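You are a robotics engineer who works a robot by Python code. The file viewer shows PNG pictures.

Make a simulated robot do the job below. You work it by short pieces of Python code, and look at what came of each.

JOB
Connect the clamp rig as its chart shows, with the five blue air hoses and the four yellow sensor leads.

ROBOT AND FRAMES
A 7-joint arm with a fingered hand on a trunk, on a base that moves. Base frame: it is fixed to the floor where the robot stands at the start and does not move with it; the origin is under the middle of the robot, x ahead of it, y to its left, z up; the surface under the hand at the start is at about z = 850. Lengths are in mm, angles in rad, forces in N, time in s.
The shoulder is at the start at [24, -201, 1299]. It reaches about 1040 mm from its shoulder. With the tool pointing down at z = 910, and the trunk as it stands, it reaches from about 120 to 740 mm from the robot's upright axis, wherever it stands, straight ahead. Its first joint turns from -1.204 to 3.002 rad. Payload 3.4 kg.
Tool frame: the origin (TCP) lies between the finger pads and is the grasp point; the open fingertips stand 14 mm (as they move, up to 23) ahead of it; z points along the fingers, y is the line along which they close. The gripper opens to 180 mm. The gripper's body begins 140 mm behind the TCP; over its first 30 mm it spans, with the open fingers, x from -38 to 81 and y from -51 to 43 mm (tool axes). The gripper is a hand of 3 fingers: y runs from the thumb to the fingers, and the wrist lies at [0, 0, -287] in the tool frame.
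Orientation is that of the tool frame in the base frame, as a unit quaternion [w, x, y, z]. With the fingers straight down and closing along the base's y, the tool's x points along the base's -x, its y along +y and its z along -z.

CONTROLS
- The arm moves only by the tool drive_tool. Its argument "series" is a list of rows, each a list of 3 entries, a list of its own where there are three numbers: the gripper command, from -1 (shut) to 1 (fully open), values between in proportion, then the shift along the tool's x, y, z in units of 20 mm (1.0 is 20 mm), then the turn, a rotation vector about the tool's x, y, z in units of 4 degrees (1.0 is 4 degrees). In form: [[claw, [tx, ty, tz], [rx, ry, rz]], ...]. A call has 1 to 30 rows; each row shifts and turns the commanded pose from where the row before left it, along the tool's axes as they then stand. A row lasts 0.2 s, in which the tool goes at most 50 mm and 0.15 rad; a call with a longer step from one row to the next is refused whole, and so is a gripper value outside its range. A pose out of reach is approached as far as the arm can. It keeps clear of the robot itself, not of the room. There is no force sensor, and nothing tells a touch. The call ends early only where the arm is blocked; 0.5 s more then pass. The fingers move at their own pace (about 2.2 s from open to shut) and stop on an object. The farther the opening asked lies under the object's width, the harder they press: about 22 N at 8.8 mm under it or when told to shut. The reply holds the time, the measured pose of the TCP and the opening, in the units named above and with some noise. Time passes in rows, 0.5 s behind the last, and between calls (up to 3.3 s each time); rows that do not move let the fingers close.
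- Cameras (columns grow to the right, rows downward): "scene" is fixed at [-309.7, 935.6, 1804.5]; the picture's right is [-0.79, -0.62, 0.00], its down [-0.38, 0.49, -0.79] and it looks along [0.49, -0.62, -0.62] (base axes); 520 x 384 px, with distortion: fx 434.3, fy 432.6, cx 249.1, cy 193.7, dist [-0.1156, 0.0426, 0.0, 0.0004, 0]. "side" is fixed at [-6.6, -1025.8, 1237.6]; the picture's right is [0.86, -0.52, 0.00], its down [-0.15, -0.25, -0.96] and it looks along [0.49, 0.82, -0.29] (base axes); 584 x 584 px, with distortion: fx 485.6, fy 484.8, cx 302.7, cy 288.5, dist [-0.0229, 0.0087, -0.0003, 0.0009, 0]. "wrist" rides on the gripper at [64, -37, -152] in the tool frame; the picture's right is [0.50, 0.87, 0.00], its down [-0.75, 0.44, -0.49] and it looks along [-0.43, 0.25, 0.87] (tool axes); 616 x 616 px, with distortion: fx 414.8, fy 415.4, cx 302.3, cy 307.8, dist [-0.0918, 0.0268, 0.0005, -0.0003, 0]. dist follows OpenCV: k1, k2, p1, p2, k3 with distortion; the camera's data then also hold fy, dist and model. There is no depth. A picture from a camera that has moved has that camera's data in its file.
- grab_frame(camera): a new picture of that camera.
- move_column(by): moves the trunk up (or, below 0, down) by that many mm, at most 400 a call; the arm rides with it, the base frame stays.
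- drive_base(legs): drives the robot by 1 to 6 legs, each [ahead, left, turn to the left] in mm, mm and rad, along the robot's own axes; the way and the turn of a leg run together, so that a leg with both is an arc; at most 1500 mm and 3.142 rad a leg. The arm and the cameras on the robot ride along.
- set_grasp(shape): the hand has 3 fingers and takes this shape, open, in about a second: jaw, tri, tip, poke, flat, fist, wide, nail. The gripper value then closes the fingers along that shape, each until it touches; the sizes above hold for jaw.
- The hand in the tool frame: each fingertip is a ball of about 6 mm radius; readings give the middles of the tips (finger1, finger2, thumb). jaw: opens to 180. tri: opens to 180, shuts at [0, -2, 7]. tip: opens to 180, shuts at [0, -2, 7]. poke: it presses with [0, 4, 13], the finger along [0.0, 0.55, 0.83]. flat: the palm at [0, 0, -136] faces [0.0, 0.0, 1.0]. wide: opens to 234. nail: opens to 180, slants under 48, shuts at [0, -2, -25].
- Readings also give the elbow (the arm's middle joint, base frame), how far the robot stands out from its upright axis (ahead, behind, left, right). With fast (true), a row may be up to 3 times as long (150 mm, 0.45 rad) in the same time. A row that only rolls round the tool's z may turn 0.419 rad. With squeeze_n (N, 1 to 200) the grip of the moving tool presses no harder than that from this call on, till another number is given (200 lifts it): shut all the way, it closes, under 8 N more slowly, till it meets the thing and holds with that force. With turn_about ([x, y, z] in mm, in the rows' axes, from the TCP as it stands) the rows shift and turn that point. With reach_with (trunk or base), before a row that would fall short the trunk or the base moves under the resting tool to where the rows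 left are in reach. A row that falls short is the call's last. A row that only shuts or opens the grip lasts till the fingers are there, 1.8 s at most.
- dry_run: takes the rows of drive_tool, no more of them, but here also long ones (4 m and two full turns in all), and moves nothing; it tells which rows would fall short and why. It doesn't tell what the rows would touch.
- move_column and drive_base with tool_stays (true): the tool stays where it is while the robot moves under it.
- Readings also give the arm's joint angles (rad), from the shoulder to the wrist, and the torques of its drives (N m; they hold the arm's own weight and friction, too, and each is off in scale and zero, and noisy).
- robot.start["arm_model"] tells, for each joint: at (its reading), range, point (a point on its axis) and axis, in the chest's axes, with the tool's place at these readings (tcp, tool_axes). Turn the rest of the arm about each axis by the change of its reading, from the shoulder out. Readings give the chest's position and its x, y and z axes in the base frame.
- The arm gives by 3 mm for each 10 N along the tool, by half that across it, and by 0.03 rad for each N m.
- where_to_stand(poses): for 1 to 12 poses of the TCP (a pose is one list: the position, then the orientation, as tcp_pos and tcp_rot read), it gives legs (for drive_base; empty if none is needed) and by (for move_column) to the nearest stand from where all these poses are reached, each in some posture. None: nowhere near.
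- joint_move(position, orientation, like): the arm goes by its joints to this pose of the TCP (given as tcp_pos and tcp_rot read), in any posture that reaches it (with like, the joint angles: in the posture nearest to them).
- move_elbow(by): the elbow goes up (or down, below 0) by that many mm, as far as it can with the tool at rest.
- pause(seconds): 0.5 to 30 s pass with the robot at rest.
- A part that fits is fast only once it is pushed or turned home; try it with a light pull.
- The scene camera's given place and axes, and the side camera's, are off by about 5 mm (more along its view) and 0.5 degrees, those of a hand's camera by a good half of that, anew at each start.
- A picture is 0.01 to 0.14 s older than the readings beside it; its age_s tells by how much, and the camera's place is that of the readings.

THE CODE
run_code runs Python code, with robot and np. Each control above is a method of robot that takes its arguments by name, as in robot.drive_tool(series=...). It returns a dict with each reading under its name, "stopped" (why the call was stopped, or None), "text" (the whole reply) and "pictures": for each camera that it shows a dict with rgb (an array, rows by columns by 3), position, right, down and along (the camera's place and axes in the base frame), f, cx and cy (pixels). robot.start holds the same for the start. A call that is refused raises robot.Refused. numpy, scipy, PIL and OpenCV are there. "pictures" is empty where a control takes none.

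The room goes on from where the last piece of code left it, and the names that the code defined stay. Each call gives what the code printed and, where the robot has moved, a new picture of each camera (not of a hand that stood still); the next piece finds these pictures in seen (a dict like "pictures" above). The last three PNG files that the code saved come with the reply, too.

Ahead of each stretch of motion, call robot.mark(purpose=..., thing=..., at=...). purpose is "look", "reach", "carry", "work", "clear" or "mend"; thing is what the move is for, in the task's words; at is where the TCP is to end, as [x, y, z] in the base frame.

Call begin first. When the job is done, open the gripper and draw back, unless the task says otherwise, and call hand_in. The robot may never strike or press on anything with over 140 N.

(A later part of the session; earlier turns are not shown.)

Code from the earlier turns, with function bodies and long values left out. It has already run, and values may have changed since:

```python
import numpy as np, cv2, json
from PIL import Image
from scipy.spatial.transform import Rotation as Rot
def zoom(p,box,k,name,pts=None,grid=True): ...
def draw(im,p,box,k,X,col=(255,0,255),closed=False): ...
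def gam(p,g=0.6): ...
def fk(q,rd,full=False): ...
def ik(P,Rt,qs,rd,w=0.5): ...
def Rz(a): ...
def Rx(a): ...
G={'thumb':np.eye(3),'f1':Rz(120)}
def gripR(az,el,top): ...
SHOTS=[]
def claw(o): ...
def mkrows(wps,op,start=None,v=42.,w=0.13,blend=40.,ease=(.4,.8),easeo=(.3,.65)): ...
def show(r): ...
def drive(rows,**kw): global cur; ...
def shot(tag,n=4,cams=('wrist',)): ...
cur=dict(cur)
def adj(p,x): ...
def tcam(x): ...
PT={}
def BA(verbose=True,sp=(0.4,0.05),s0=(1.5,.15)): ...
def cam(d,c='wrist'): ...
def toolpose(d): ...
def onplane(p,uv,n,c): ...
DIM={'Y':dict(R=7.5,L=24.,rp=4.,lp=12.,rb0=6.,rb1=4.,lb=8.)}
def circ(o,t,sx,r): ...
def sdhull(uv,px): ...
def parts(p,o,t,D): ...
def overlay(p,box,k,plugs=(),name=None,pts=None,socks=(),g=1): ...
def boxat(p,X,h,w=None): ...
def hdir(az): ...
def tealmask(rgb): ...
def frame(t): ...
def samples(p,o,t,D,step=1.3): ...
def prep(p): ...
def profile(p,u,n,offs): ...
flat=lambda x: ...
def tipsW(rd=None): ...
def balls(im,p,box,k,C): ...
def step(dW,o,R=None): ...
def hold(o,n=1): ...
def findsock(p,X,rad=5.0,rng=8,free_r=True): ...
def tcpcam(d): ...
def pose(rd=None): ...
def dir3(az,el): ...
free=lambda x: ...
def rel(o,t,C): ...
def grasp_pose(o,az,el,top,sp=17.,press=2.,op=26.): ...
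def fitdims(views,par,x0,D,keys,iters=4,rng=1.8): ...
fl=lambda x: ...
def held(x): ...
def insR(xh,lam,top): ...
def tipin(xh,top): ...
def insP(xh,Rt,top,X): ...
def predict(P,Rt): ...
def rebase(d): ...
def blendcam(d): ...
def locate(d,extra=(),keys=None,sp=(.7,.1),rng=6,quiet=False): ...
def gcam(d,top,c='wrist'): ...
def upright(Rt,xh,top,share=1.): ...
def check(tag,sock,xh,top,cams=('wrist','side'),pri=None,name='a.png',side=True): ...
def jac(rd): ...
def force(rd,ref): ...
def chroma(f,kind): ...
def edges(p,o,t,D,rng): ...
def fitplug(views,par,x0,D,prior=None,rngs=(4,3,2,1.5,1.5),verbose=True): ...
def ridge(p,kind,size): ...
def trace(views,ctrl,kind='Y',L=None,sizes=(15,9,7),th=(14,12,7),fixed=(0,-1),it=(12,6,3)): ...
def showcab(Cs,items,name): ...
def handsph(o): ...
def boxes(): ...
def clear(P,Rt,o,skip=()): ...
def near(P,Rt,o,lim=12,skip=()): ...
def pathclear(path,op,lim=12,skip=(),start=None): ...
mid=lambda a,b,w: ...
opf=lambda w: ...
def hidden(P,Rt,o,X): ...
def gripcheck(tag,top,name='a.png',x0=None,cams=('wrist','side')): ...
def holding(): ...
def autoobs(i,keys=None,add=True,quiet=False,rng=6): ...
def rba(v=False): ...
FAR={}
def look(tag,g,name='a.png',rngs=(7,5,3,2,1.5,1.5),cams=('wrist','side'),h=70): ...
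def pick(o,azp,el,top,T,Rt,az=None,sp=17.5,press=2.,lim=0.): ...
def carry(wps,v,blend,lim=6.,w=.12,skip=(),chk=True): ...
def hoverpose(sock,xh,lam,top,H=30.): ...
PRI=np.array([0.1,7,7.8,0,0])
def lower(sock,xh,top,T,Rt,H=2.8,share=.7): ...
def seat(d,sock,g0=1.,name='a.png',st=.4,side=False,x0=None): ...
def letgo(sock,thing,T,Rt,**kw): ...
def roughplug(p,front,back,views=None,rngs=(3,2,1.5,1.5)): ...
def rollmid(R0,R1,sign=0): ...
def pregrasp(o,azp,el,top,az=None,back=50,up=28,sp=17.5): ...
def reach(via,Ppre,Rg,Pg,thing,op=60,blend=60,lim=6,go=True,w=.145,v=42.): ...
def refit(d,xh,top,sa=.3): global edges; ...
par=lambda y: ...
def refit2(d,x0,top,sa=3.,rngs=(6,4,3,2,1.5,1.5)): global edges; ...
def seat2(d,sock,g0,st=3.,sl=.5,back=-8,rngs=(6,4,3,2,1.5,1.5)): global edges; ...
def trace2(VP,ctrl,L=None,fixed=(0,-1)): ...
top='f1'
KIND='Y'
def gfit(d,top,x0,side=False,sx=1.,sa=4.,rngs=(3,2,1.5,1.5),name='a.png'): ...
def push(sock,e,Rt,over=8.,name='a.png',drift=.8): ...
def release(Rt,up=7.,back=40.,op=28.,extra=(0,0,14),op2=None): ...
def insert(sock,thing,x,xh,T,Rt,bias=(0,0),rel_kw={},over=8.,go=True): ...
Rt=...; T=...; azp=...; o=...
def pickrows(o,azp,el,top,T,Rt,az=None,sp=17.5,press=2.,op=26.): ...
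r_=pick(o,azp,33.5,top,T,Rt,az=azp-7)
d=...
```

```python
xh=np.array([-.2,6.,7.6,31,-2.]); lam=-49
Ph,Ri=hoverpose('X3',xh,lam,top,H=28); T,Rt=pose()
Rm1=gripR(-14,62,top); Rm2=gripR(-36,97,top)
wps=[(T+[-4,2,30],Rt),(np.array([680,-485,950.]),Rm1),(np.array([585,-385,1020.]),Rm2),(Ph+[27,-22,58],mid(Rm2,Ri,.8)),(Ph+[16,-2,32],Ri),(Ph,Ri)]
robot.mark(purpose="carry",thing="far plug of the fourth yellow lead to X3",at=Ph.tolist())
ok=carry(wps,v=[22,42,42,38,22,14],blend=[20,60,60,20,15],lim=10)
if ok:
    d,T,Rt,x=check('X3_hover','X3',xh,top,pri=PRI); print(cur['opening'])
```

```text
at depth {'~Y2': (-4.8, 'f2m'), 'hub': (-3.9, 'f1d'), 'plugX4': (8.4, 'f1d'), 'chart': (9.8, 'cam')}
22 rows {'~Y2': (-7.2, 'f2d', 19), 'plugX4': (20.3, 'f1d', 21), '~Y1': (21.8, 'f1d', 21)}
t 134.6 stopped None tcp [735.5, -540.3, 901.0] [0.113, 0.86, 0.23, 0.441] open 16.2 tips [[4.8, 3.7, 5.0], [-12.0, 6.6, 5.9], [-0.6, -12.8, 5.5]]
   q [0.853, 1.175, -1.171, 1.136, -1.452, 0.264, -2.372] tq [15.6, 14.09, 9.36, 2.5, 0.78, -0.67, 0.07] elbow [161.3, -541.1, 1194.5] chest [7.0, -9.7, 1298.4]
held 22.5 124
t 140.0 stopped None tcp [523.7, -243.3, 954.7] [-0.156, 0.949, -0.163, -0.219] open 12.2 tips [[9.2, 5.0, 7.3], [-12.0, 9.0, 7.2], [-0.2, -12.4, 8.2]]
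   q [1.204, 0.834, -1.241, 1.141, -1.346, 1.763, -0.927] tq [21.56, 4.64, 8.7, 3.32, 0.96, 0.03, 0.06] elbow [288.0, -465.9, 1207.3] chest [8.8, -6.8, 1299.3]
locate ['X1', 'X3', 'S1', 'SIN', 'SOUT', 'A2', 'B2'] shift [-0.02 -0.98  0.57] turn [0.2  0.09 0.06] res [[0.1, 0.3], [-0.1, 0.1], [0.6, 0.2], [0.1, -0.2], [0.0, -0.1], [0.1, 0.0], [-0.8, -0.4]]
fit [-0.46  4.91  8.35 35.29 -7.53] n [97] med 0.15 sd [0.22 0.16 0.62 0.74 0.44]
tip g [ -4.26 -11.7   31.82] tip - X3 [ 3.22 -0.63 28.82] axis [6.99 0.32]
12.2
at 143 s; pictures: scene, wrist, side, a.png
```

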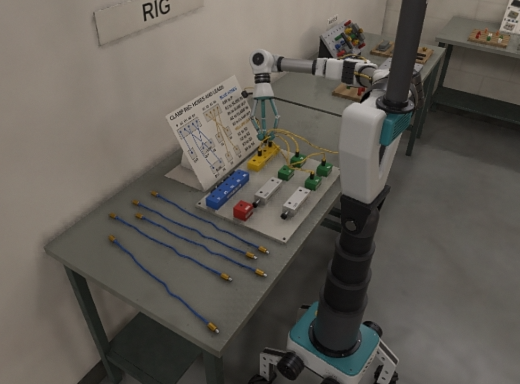

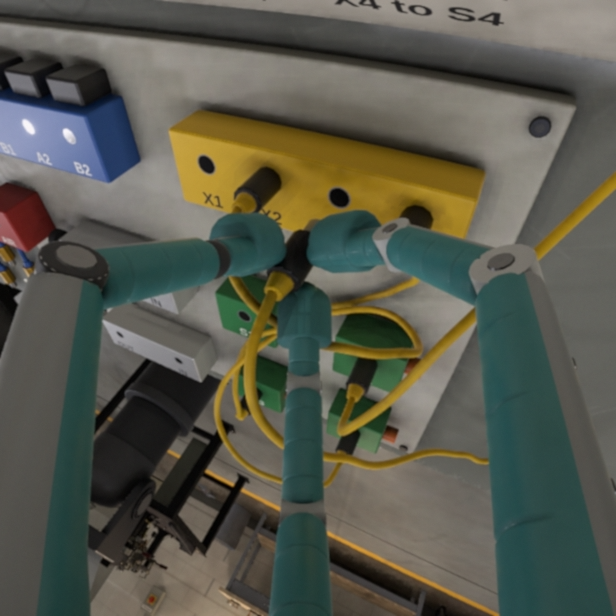

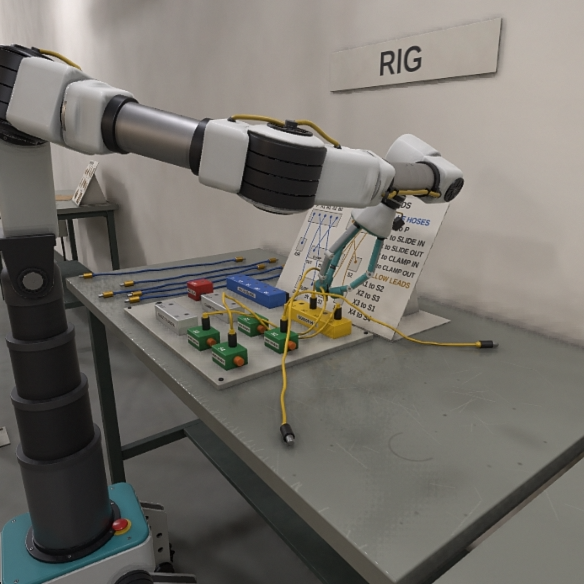

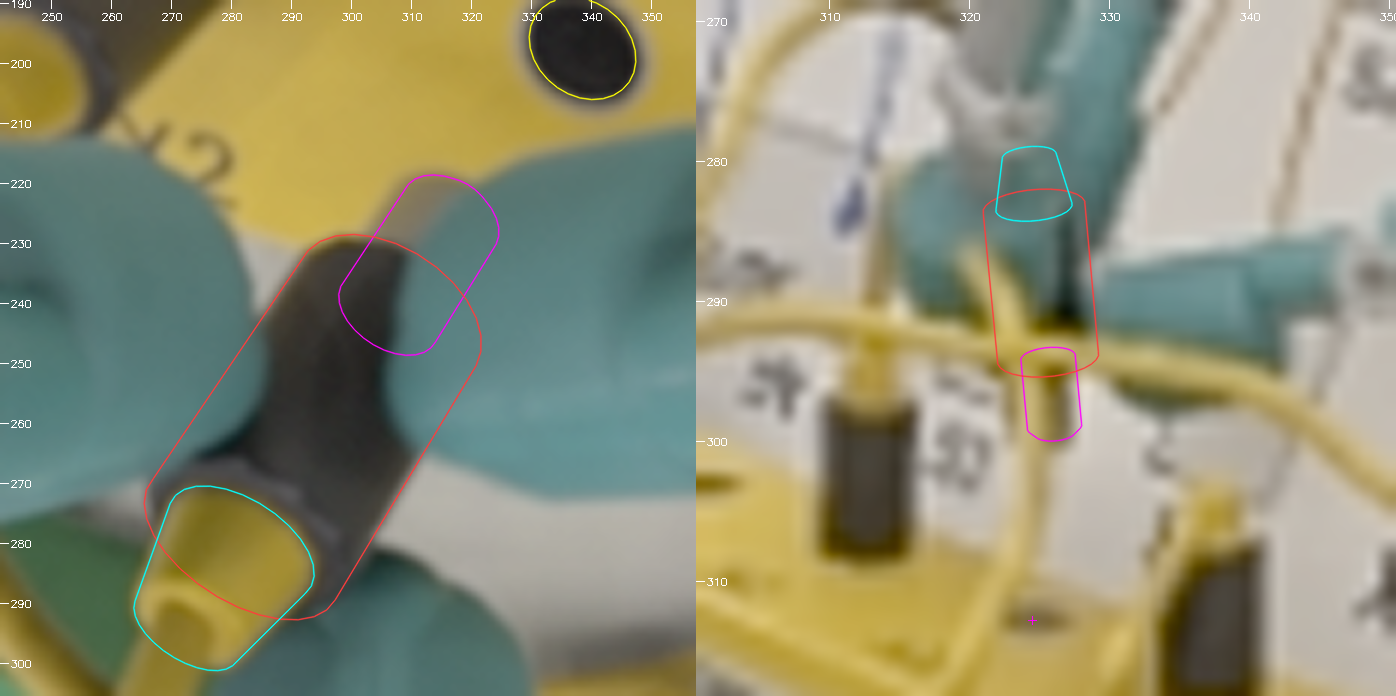

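```python
xh=x.copy()
for share in (0,.4,.7,1):
  for rl in (0,-5,-10):
    R2=Rot.from_euler('z',rl,degrees=True).as_matrix()@upright(Rt,xh,top,share)
    print(share,rl,[ {k:v[0] for k,v in near(insP(xh,R2,top,PT['X3']+[0,0,H]),R2,13,20,skip=('hub',)).items() if k[0]!='~'} for H in (-6,-14)])
i=len(SHOTS)-1; print(autoobs(i,add=False))
zoom(gam(d['wrist'],.7),(180,130,460,410),4,'a.png')
```

```text
0 0 [{'plugX4': 5.4, 'chart': 17.8, 'plugX2': 19.0}, {'plugX4': 5.4, 'chart': 13.8, 'plugX2': 18.1}]
0 -5 [{'plugX4': 2.7}, {'plugX4': 2.7, 'chart': 19.0, 'plugX2': 19.4}]
0 -10 [{'plugX4': -0.5}, {'plugX4': -0.5}]
0.4 0 [{'plugX4': 6.4, 'chart': 8.1, 'plugX2': 19.6}, {'chart': 4.1, 'plugX4': 6.4, 'plugX2': 19.0}]
0.4 -5 [{'plugX4': 3.6, 'chart': 13.3}, {'plugX4': 3.6, 'chart': 9.3}]
0.4 -10 [{'plugX4': 0.6, 'chart': 19.4}, {'plugX4': 0.6, 'chart': 15.4}]
0.7 0 [{'chart': 0.9, 'plugX4': 7.1}, {'chart': -3.1, 'plugX4': 7.1, 'plugX2': 19.7}]
0.7 -5 [{'plugX4': 4.2, 'chart': 6.2}, {'chart': 2.2, 'plugX4': 4.2}]
0.7 -10 [{'plugX4': 1.4, 'chart': 12.4}, {'plugX4': 1.4, 'chart': 8.3}]
1 0 [{'chart': -6.2, 'plugX4': 7.9}, {'chart': -10.2, 'plugX4': 7.9}]
1 -5 [{'chart': -0.9, 'plugX4': 4.9}, {'chart': -4.9, 'plugX4': 4.9}]
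1 -10 [{'plugX4': 2.0, 'chart': 5.4}, {'chart': 1.3, 'plugX4': 2.0}]
54 X1 [205.95 164.45] [-1.25 -0.75] [61.32  1.    5.1   0.09]
54 X3 [338.66 197.64] [-1.49 -0.98] [55.96  1.    5.06  0.09]
54 S1 [243.79 315.94] [-1.61 -0.52] [41.11  1.    4.37  0.05]
54 SIN [178.14 360.41] [-1.    0.39] [44.54  1.    4.24  0.09]
54 SOUT [119.45 334.27] [-0.93  0.5 ] [40.61  1.    4.61  0.09]
54 A2 [ 28.04 126.61] [-0.83  0.08] [28.05  1.    5.43  0.2 ]
54 B2 [ 68.88 136.1 ] [0.03 0.39] [32.    1.    5.33  0.12]
{'X1': array([205.95, 164.45]), 'X3': array([338.66, 197.64]), 'S1': array([243.79, 315.94]), 'SIN': array([178.14, 360.41]), 'SOUT': array([119.45, 334.27]), 'A2': array([ 28.04, 126.61]), 'B2': array([ 68.88, 136.1 ])}
at 143 s; pictures: a.png
```

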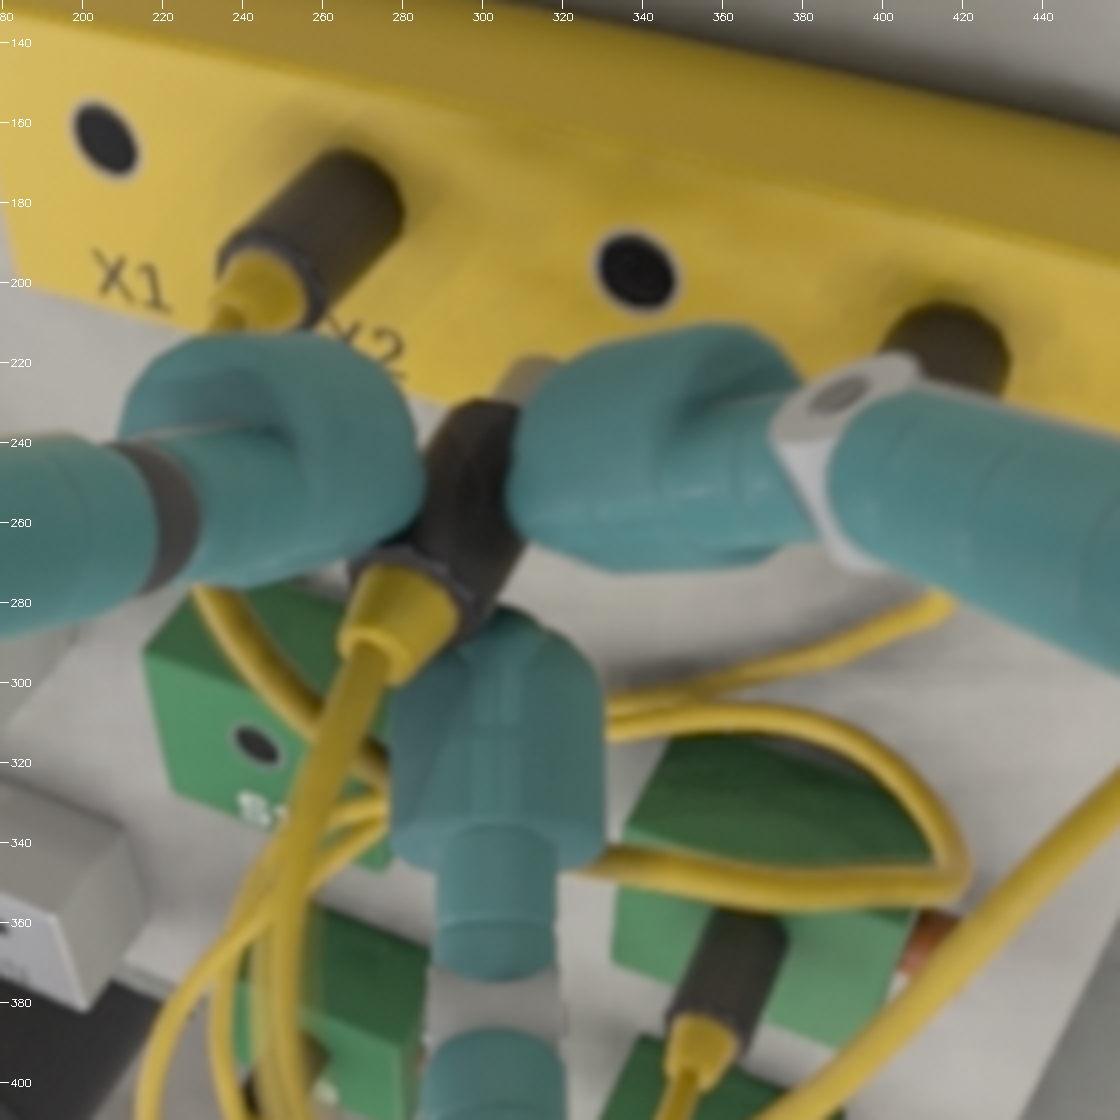

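```python
R2=Rot.from_euler('z',-2,degrees=True).as_matrix()@upright(Rt,xh,top,.3); P2=insP(xh,R2,top,PT['X3']+[0,0,4.5])
robot.mark(purpose="carry",thing="far plug of the fourth yellow lead to X3",at=P2.tolist())
drive(mkrows([(P2,R2)],9.7,start=(T,Rt),v=11,ease=(.6,),easeo=(.3,.7))+hold(9.7,1))
d,T,Rt,x=check('X3_near','X3',xh,top,pri=PRI); print(cur['opening'],np.array(cur['fingertips'])@G[top],near(T,Rt,13,20,skip=('hub',)))
```

```text
t 143.8 stopped None tcp [522.0, -241.8, 929.9] [-0.157, 0.943, -0.182, -0.232] open 11.6 tips [[7.0, 3.4, 6.8], [-10.2, 9.0, 7.3], [-0.4, -11.4, 7.3]]
   q [1.169, 0.819, -1.25, 1.098, -1.34, 1.744, -0.923] tq [21.46, 5.71, 9.13, 3.58, 0.96, -0.03, 0.14] elbow [287.2, -461.3, 1190.4] chest [8.7, -6.7, 1299.3]
locate ['X1', 'S1', 'SIN', 'B2'] shift [ 0.61 -0.81  1.03] turn [ 0.12 -0.01  0.16] res [[0.3, 0.1], [-0.4, 1.5], [0.5, -0.6], [-0.3, -0.3]]
fit [ 0.12  4.64  8.3  32.53 -8.31] n [83] med 0.17 sd [0.23 0.18 0.64 0.86 0.49]
tip g [ -4.07 -10.8   32.49] tip - X3 [0.47 1.15 4.69] axis [3.77 2.7 ]
11.6 [[-0.56 -7.76  6.8 ]
 [12.89  4.33  7.3 ]
 [-9.67  6.05  7.3 ]] {'~Y2': (-1.9, 'f2m'), 'plugX4': (6.7, 'f1d'), '~Y1': (11.2, 'f1d'), 'chart': (16.8, 'cam')}
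at 144 s; pictures: scene, wrist, side, a.png
```

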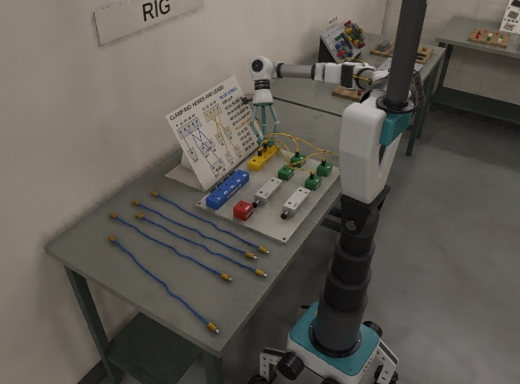

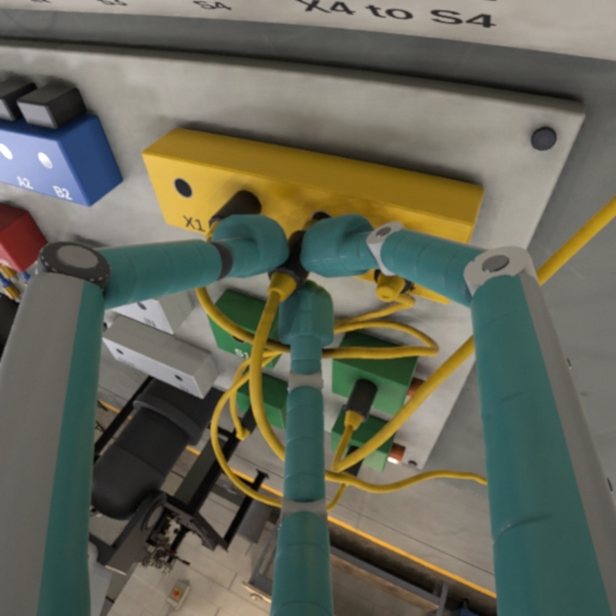

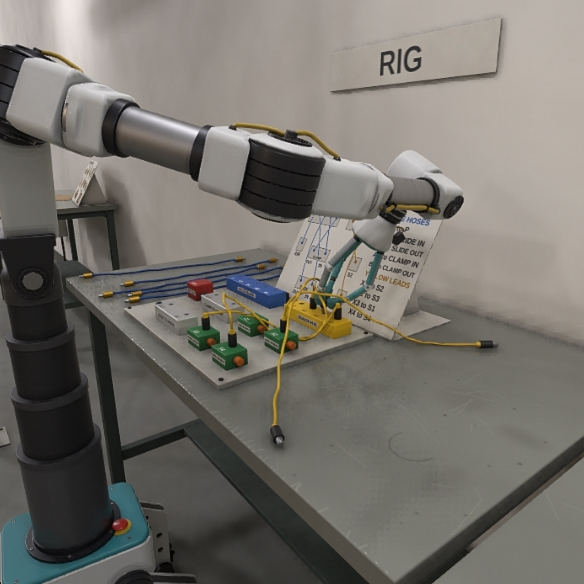

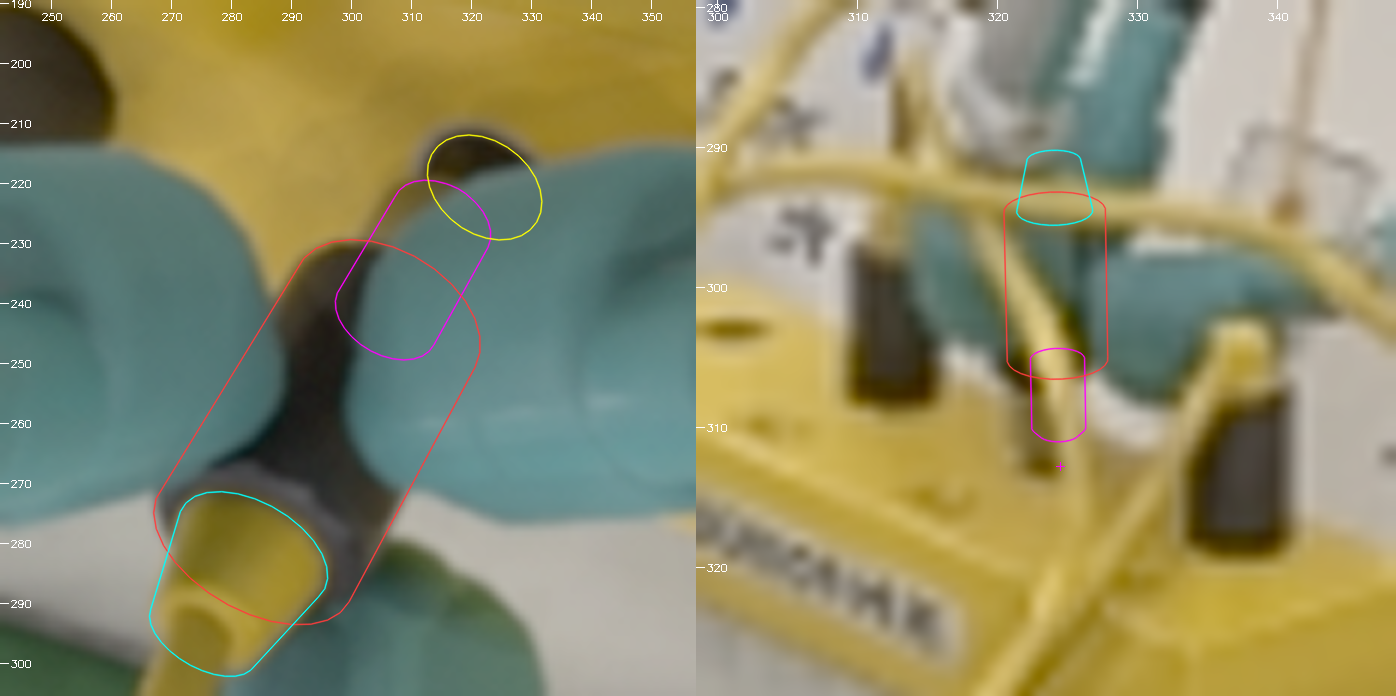

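```python
d=rebase(shot('X3_near2',10,('wrist','side'))); T,Rt,pc=locate(d,keys=['X1','SIN','B2','A2']); gw=gcam(d,top)
x=fitplug([gw],held,x,DIM[KIND],prior=lambda y:np.array([(y[0]-.1)/.5,(y[2]-8)/.8]),rngs=(2,1.5,1.5)); o,t=held(x); print(T+Rt@tipin(x,top)-PT['X3'],np.degrees(Rt@G[top]@t)[:2])
a=overlay(gw,(290,200,340,250),14,[(o,t,DIM[KIND])],g=.7); draw(a,pc,np.array((290,200)),14,circ(PT['X3'],np.array([0,0,1.]),0,5.),(255,255,0),True)
b=zoom(gam(d['wrist'],.7),(290,200,340,250),14,None); Image.fromarray(np.hstack([a,b])).save('a.png')
gs=gcam(d,top,'side'); a=overlay(gs,(310,295,338,323),25,[(o,t,DIM[KIND])],g=.7); draw(a,cam(d,'side'),np.array((310,295)),25,circ(PT['X3'],np.array([0,0,1.]),0,5.),(255,255,0),True)
Image.fromarray(np.hstack([a,zoom(gam(d['side'],.7),(310,295,338,323),25,None)])).save('b.png')
```

```text
locate ['X1', 'SIN', 'B2'] shift [ 0.47 -0.62  0.46] turn [ 0.19 -0.03  0.03] res [[0.2, 0.5], [0.2, -0.2], [-0.4, -0.3]]
fit [ 0.16  4.67  8.44 32.55 -8.33] n [83] med 0.17 sd [0.23 0.18 0.64 0.84 0.49]
[0.29 1.45 4.03] [3.88 2.83]
at 144 s; pictures: a.png, b.png
```

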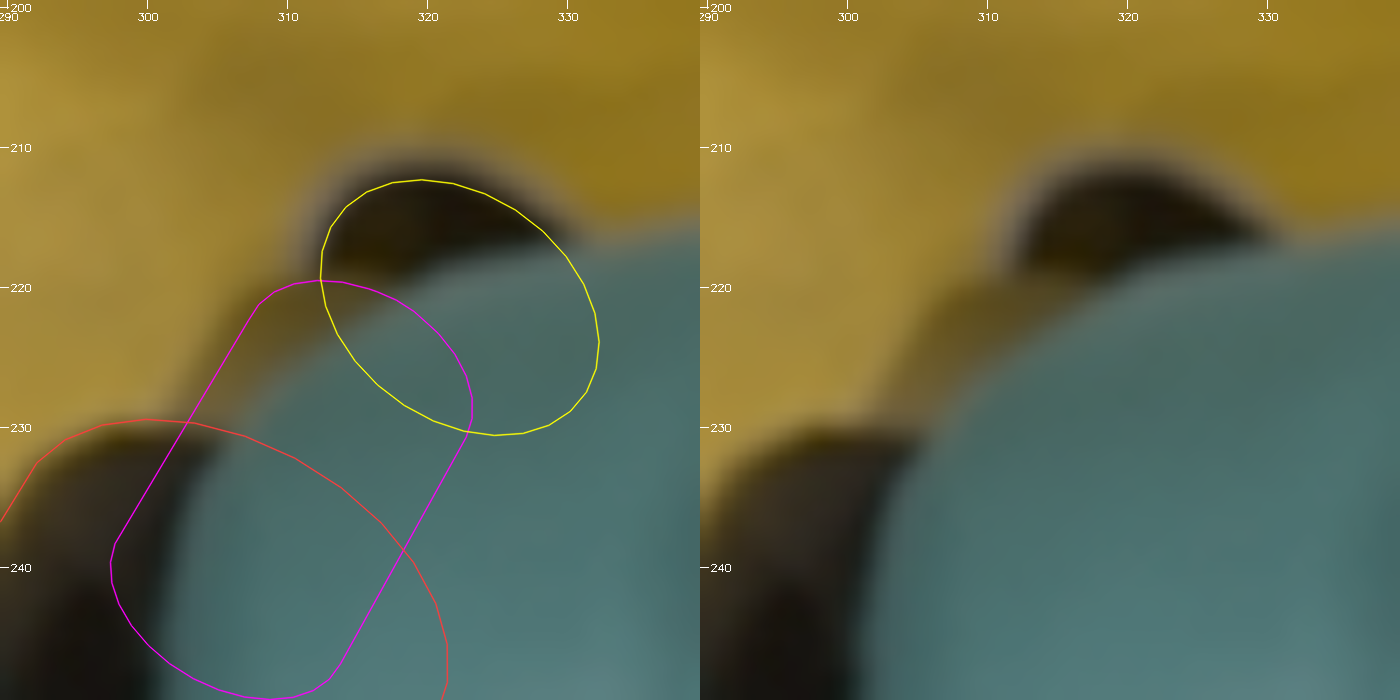

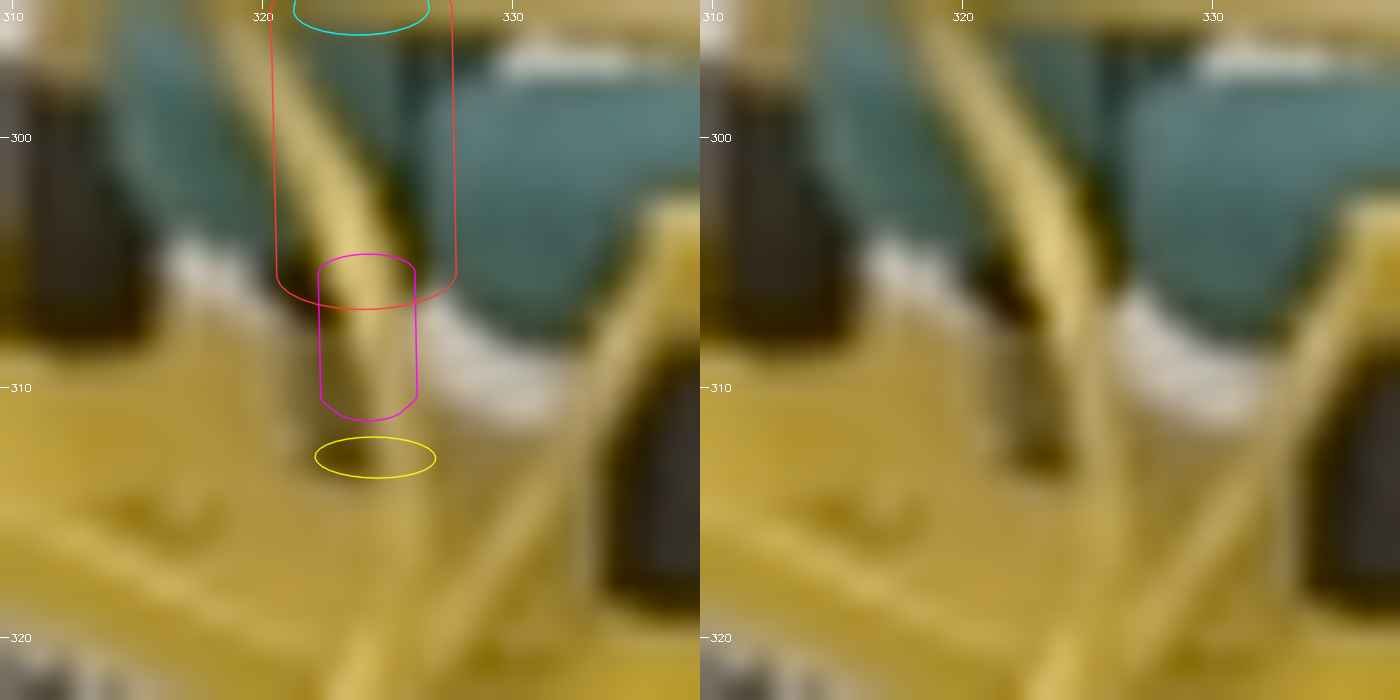

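```python
ref0=dict(cur); e=np.array([-.4,1.9,3.8]); dr=np.array([2.1,.6,0])
robot.mark(purpose="work",thing="push the fourth yellow lead's plug into X3",at=(T-e-[0,0,12]).tolist())
rows=[step([-e[0],-e[1],-1.2],9.7,Rt)]+[step(dr*dv+[0,0,-22*w],o_,Rt) for w,dv,o_ in zip((.08,.14,.2,.22,.21,.15),(0,.05,.25,.35,.25,.1),(9.7,9.7,9.7,6,6,6))]
drive(rows); push.op=6; print('F',force(cur,ref0))
d=rebase(shot('X3_home',6,('wrist','side'))); T,Rt,pc=locate(d); xs=seat(d,'X3',1.,st=1.5)
C=T+np.array(cur['fingertips'])@Rt.T; print(np.array(cur['fingertips'])@G[top],C-PT['X3'],near(T,Rt,13,20,skip=('hub',)))
```

```text
t 146.0 stopped None tcp [526.2, -245.5, 908.4] [-0.158, 0.942, -0.184, -0.23] open 8.1 tips [[2.1, -0.7, 4.2], [-1.5, 8.0, 6.0], [-0.2, -10.5, 6.8]]
   q [1.15, 0.799, -1.255, 1.054, -1.356, 1.719, -0.958] tq [17.98, 2.99, 6.15, 5.91, 1.48, 0.88, 0.11] elbow [288.8, -455.1, 1186.8] chest [8.9, -7.7, 1299.4]
F [ 6.14 -4.92  3.66]
locate ['X1', 'CIN'] shift [-0.32 -0.08 -0.3 ] turn [0.04 0.01 0.04] res [[0.0, 0.1], [-0.0, -0.1]]
fit [ 5.19  0.38 -0.05 -0.05  0.06] n [45] med 0.10 sd [0.53 1.36 0.77 0.36 0.31]
[[-1.66 -1.47  4.2 ]
 [ 7.68 -2.7   6.  ]
 [-8.99  5.42  6.8 ]] [[  8.1   -6.46  10.42]
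 [  0.79 -12.46   8.81]
 [  9.34   3.81  11.44]] {'~Y2': (-7.6, 'f2m'), 'chart': (2.9, 'cam'), 'plugX4': (8.1, 'f1d')}
at 146 s; pictures: scene, wrist, side, a.png
```

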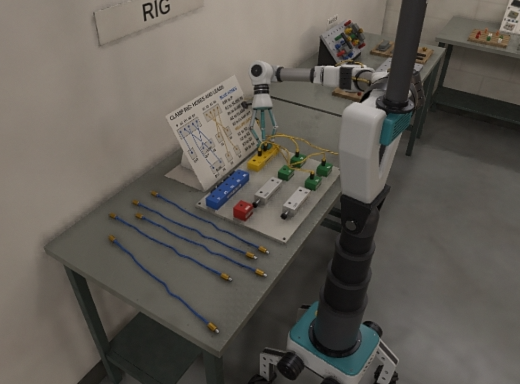

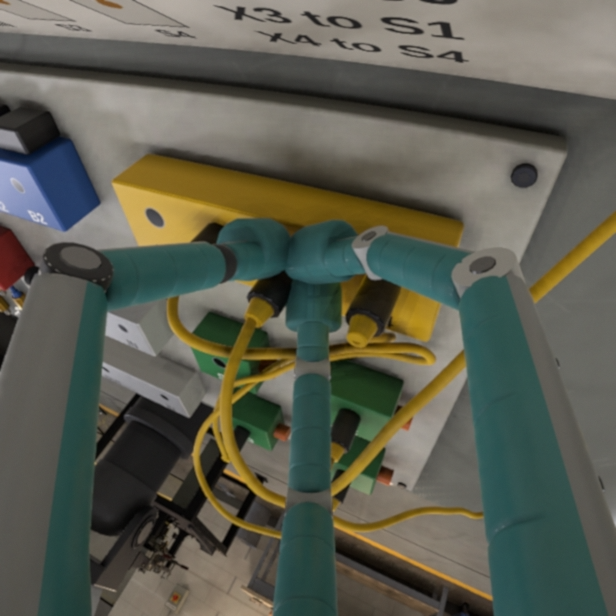

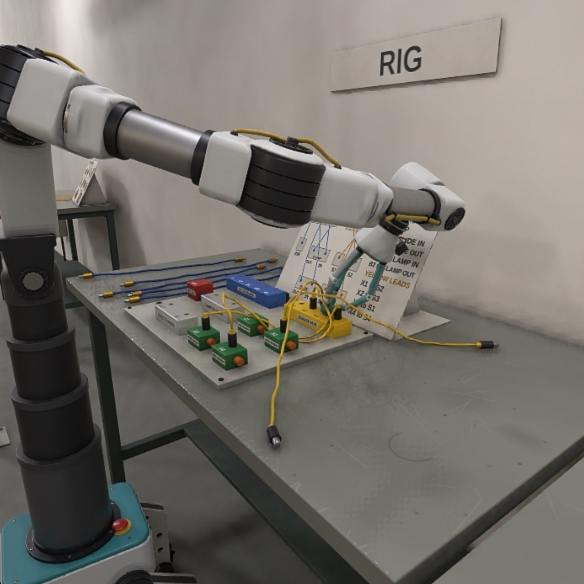

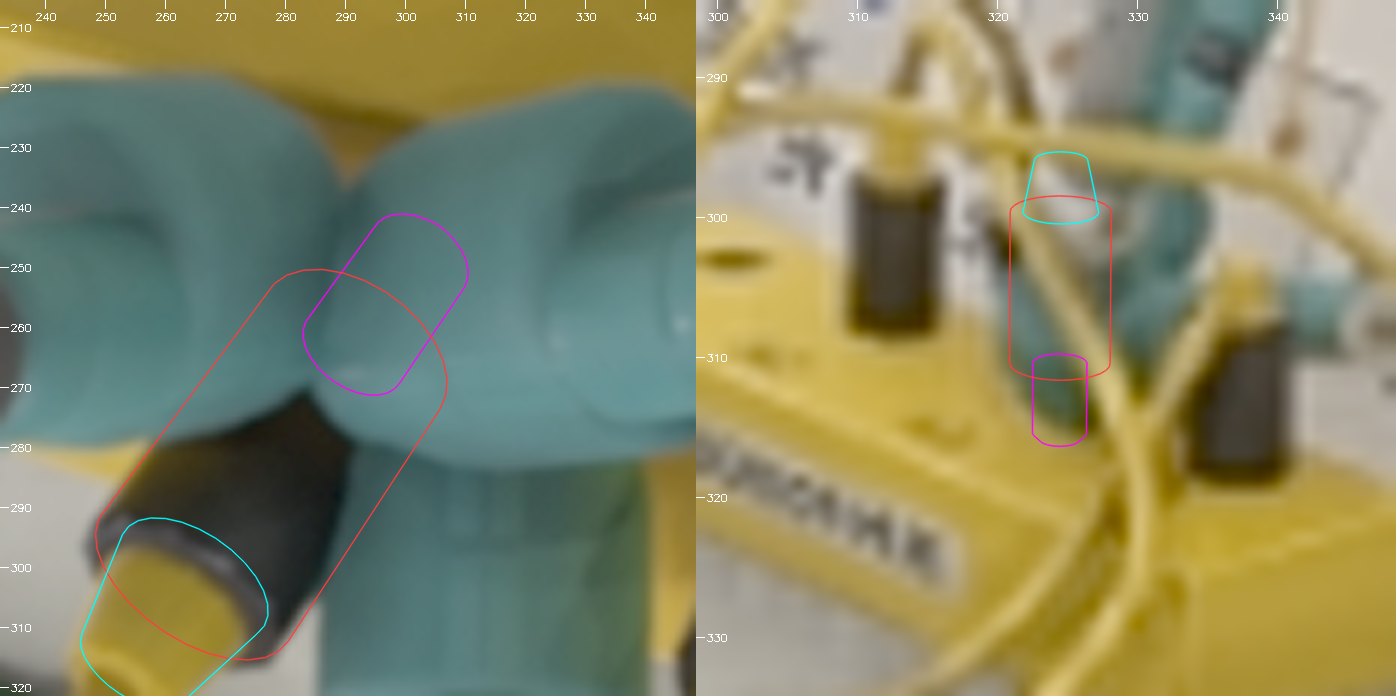

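```python
xs,(o,t)=seat2(d,'X3',[6.5,3,-3,0,0],st=5,sl=.4,back=-10)
overlay(pc,(220,240,330,350),8,[(o,t,DIM[KIND])],'a.png',g=.6)
print('plug in grip frame',(o-10*t-T)@Rt@G[top],t@Rt@G[top])
back=o-23.6*t; Ru=gripR(-52,90,top); Pu=np.r_[(back[:2]+PT['X3'][:2])/2,back[2]+7.5+7]
Rm=mid(Rt,Ru,.3); Pm=o-18*t-Rm@G[top]@[0,7.5,7]
rows=[step([.8,-.8,1.],13,Rt),step([0,0,3.],19,Rt)]+mkrows([(Pm,Rm),(Pu,Ru)],26,start=(T+[-.5,.4,3.5],Rt),v=12,w=.12,blend=8,ease=(.5,))
for P_,R_ in mkrows.path:
    tp=np.array([[.866*19,9.5,7],[-.866*19,9.5,7],[0,-19,7]])@R_.T+P_-o; s_=tp@t; print(np.linalg.norm(tp-np.outer(s_,t),axis=1).round(1),(tp+o-PT['X3'])[:,2].round(1),near(P_,R_,26,10))
print(robot.dry_run(series=rows+[step([0,0,-15],26,Ru)])['text'])
```

```text
fit [ 5.11  7.83 -3.08 -0.    0.16] n [83] med 0.13 sd [0.4  1.21 0.73 0.38 0.31]
plug in grip frame [ 1.85 11.12  7.01] [-0.13 -0.63  0.76]
[23.1 15.  17.6] [ 5.5 20.3 18.4] {'~Y2': (-1.8, 'f2m'), 'hub': (-0.6, 'f1d'), 'plugX4': (7.0, 'f1d')}
[23.1 15.9 17. ] [11.7 23.7 22.2] {'hub': (5.7, 'f1d'), 'plugX4': (6.0, 'f1d'), '~Y2': (6.9, 'f2m')}
[22.9 16.1 17.1] [17.8 26.9 25.8] {'plugX4': (5.9, 'f1d')}
[22.6 16.1 17.8] [23.9 29.9 29.2] {'plugX4': (6.9, 'f1d')}
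[22.2 16.2 18.5] [30.  33.  32.6] {'~Y2': (9.5, 'thd')}
[21.9 16.2 19. ] [34.  35.  34.9] {'~Y2': (7.5, 'thd')}
[21.7 16.2 19.2] [35.9 35.9 35.9] {'~Y2': (6.8, 'thd')}
every row is in reach
fingertips at the last pose, as now bent (base frame): [[518.0, -236.0, 916.0], [512.0, -243.0, 914.0], [519.0, -227.0, 914.0]]
at 146 s; pictures: scene, wrist, side, a.png
```

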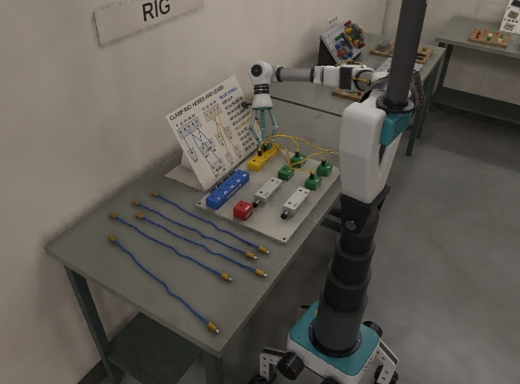

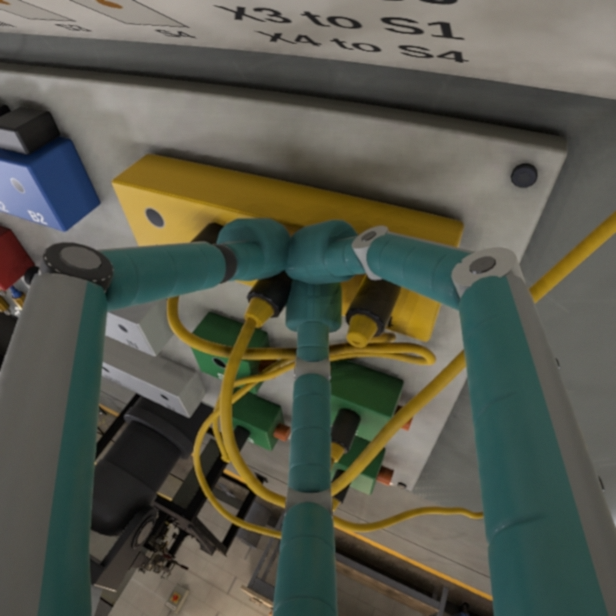

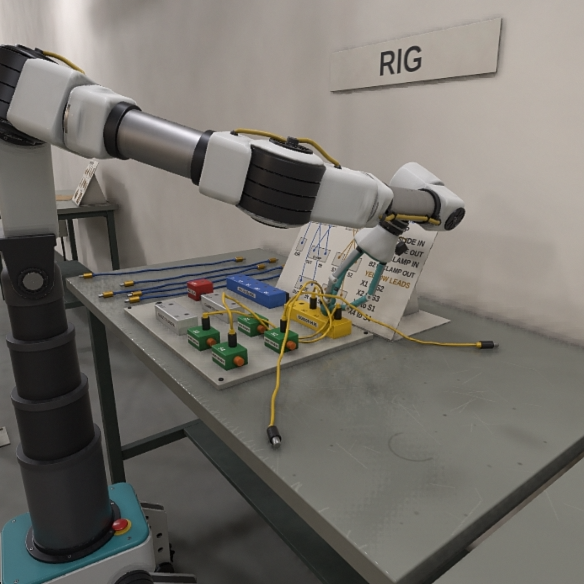

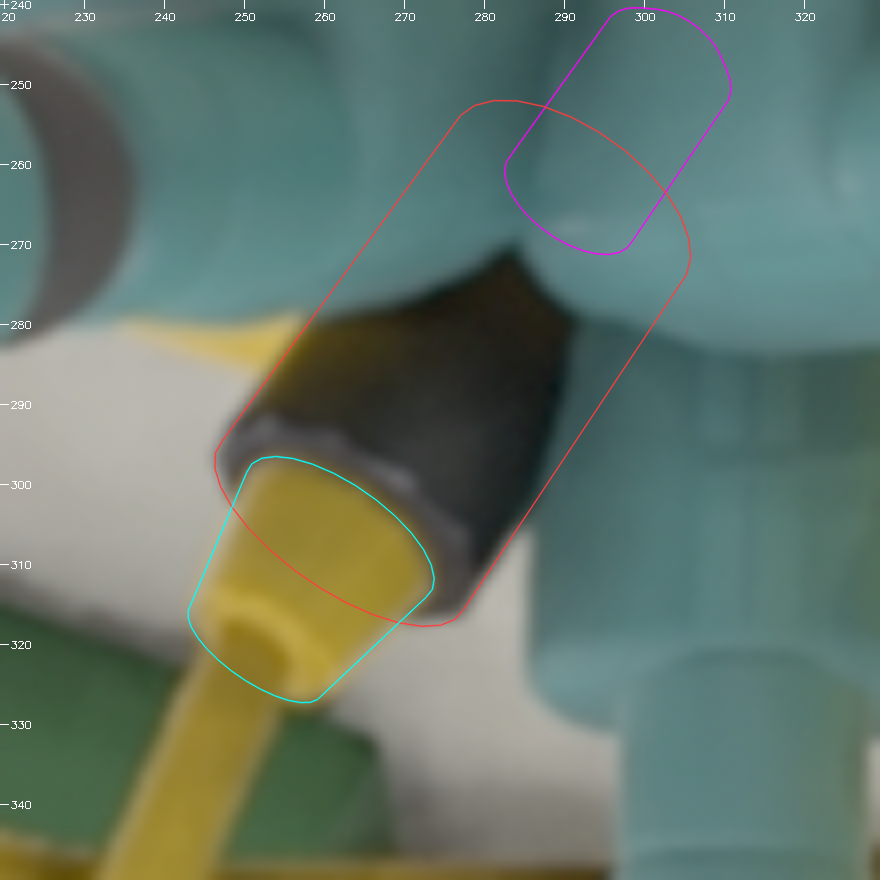

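```python
robot.mark(purpose="mend",thing="set three fingertips on the back of the yellow lead's plug in X3",at=Pu.tolist())
rows[0][0]=claw(15); rows[1][0]=claw(21)
drive(rows)
d=rebase(shot('X3_tri',6,('wrist','side'))); T,Rt,pc=locate(d); xs=seat(d,'X3',5,st=4,side=True,x0=[5.5,4,-2,0,0])
print(T-PT['X3'],np.degrees(Rt[:2,2]),T+np.array(cur['fingertips'])@Rt.T-PT['X3'])
```

```text
t 148.4 stopped None tcp [517.1, -236.6, 935.8] [0.0, 0.982, -0.188, -0.003] open 26.0 tips [[16.3, 9.8, 6.9], [-17.1, 10.0, 7.6], [-0.4, -18.9, 7.0]]
   q [1.262, 0.925, -1.314, 1.665, -1.761, 1.592, -0.478] tq [19.88, 3.24, 9.91, 3.43, 0.76, -0.04, 0.14] elbow [272.9, -487.8, 1226.3] chest [6.1, -7.0, 1299.7]
locate ['X1', 'S1'] shift [-0.22 -0.01  0.37] turn [ 0.    0.03 -0.11] res [[-0.2, 0.0], [0.2, -0.0]]
fit [ 5.63  5.37 -1.83  0.21  0.34] n [145, 31] med 0.16 sd [0.53 0.46 0.32 0.26 0.13]
[-1.61  0.75 42.7 ] [-0.44  0.06] [[  9.89 -14.36  35.69]
 [-21.25  -2.25  35.24]
 [  4.92  18.48  35.66]]
at 149 s; pictures: scene, wrist, side, a.png
```

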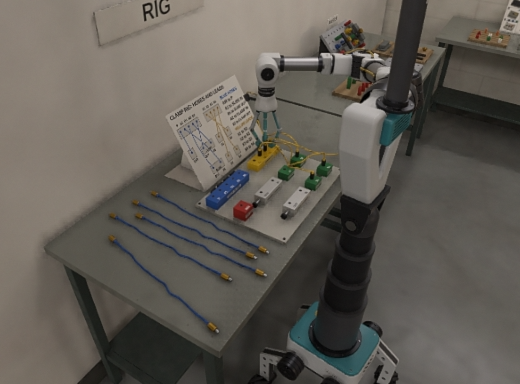

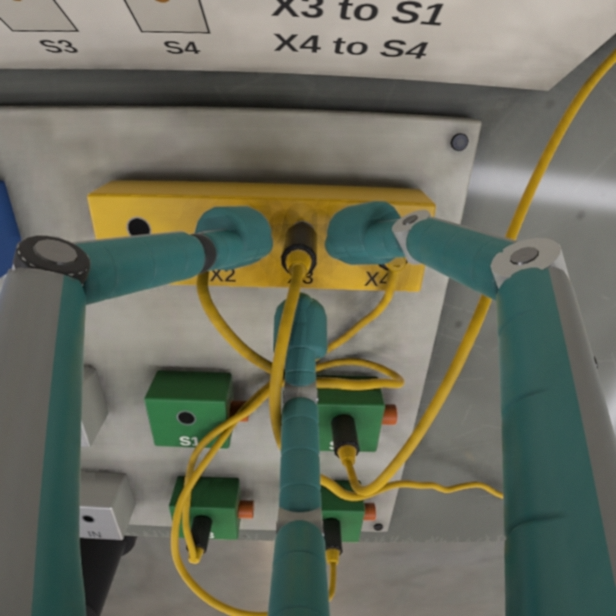

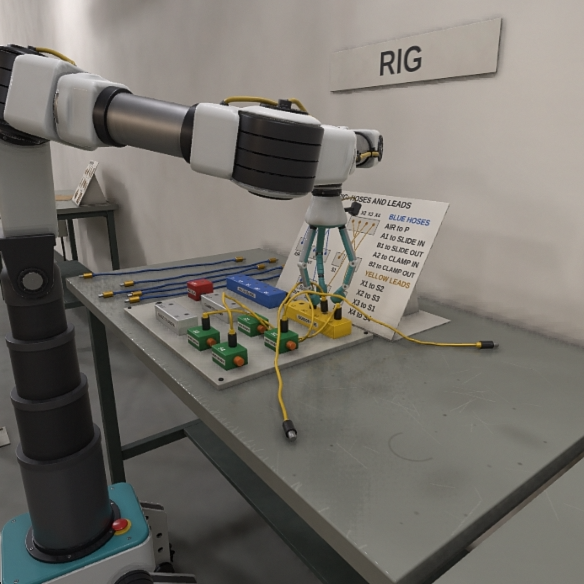

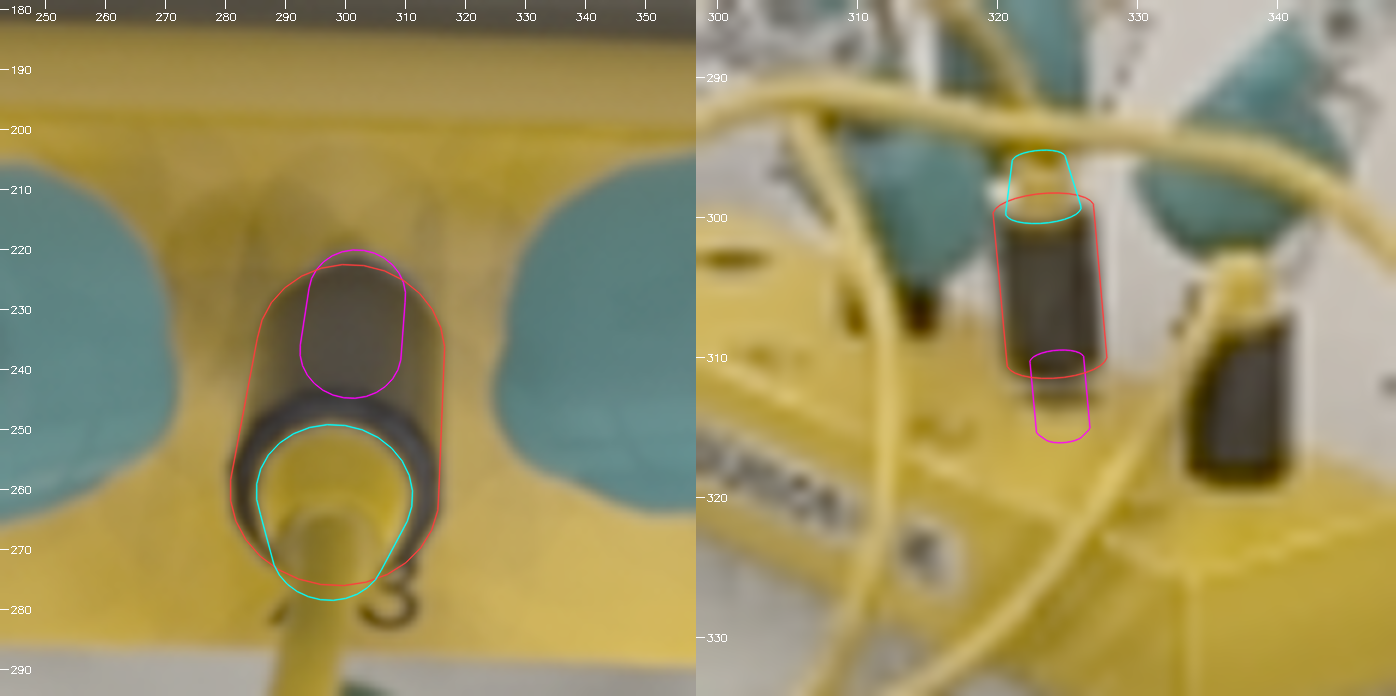

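```python
def press(sock,thing,T,Rt,xs,op=5.5,over=7.,L=None):
    L=L or DIM[KIND]['L']; t=np.array([np.radians(xs[1]),np.radians(xs[2]),-1.]); back=PT[sock]+[xs[3],xs[4],0]-t*(xs[0]+L)
    P1=np.r_[PT[sock][:2]+(back[:2]-PT[sock][:2])*.8,back[2]+14.3]; dr=np.r_[(PT[sock]-P1)[:2],0]; ref=dict(cur); tot=xs[0]+1+over
    robot.mark(purpose="work",thing="press the %s home in %s"%(thing,sock),at=(PT[sock]+[0,0,L+13]).tolist())
    drive([step(P1-T,16,Rt),step([0,0,0],op,Rt),step([0,0,0],op,Rt)]+[step(dr*v+[0,0,-tot*w],op,Rt) for w,v in zip((.14,.22,.26,.24,.14),(.1,.4,.4,.1,0))]); push.op=op; F=force(cur,ref)
    d=rebase(shot(sock+'_press',6,('wrist','side'))); T,Rt,pc=locate(d); xs=seat(d,sock,1,st=1,side=True)
    print('F',F,'TCP',T-PT[sock],'tips',(T+np.array(cur['fingertips'])@Rt.T-PT[sock])[:,2]); return d,T,Rt
d,T,Rt=press('X3',"fourth yellow lead's plug",T,Rt,xs)
```

```text
t 151.7 stopped None tcp [516.9, -236.8, 930.8] [-0.001, 0.982, -0.188, -0.002] open 9.0 tips [[7.2, 4.3, 5.3], [-5.1, 3.7, 6.4], [0.0, -9.5, 5.9]]
   q [1.251, 0.922, -1.314, 1.656, -1.768, 1.58, -0.485] tq [12.47, 2.82, 4.76, 2.0, -0.18, -0.69, 0.02] elbow [269.5, -490.1, 1224.3] chest [6.6, -6.2, 1298.8]
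locate ['X1', 'S1'] shift [0.23 0.77 0.1 ] turn [ 0.06 -0.   -0.1 ] res [[-0.2, 0.0], [0.2, -0.1]]
fit [-0.74 -0.23  0.05  0.09  0.15] n [29, 19] med 0.04 sd [0.7  0.55 0.84 0.2  0.18]
F [-1.51 -1.36 15.66] TCP [-0.88  0.37 37.59] tips [32.26 31.21 31.7 ]
at 152 s; pictures: scene, wrist, side, a.png
```

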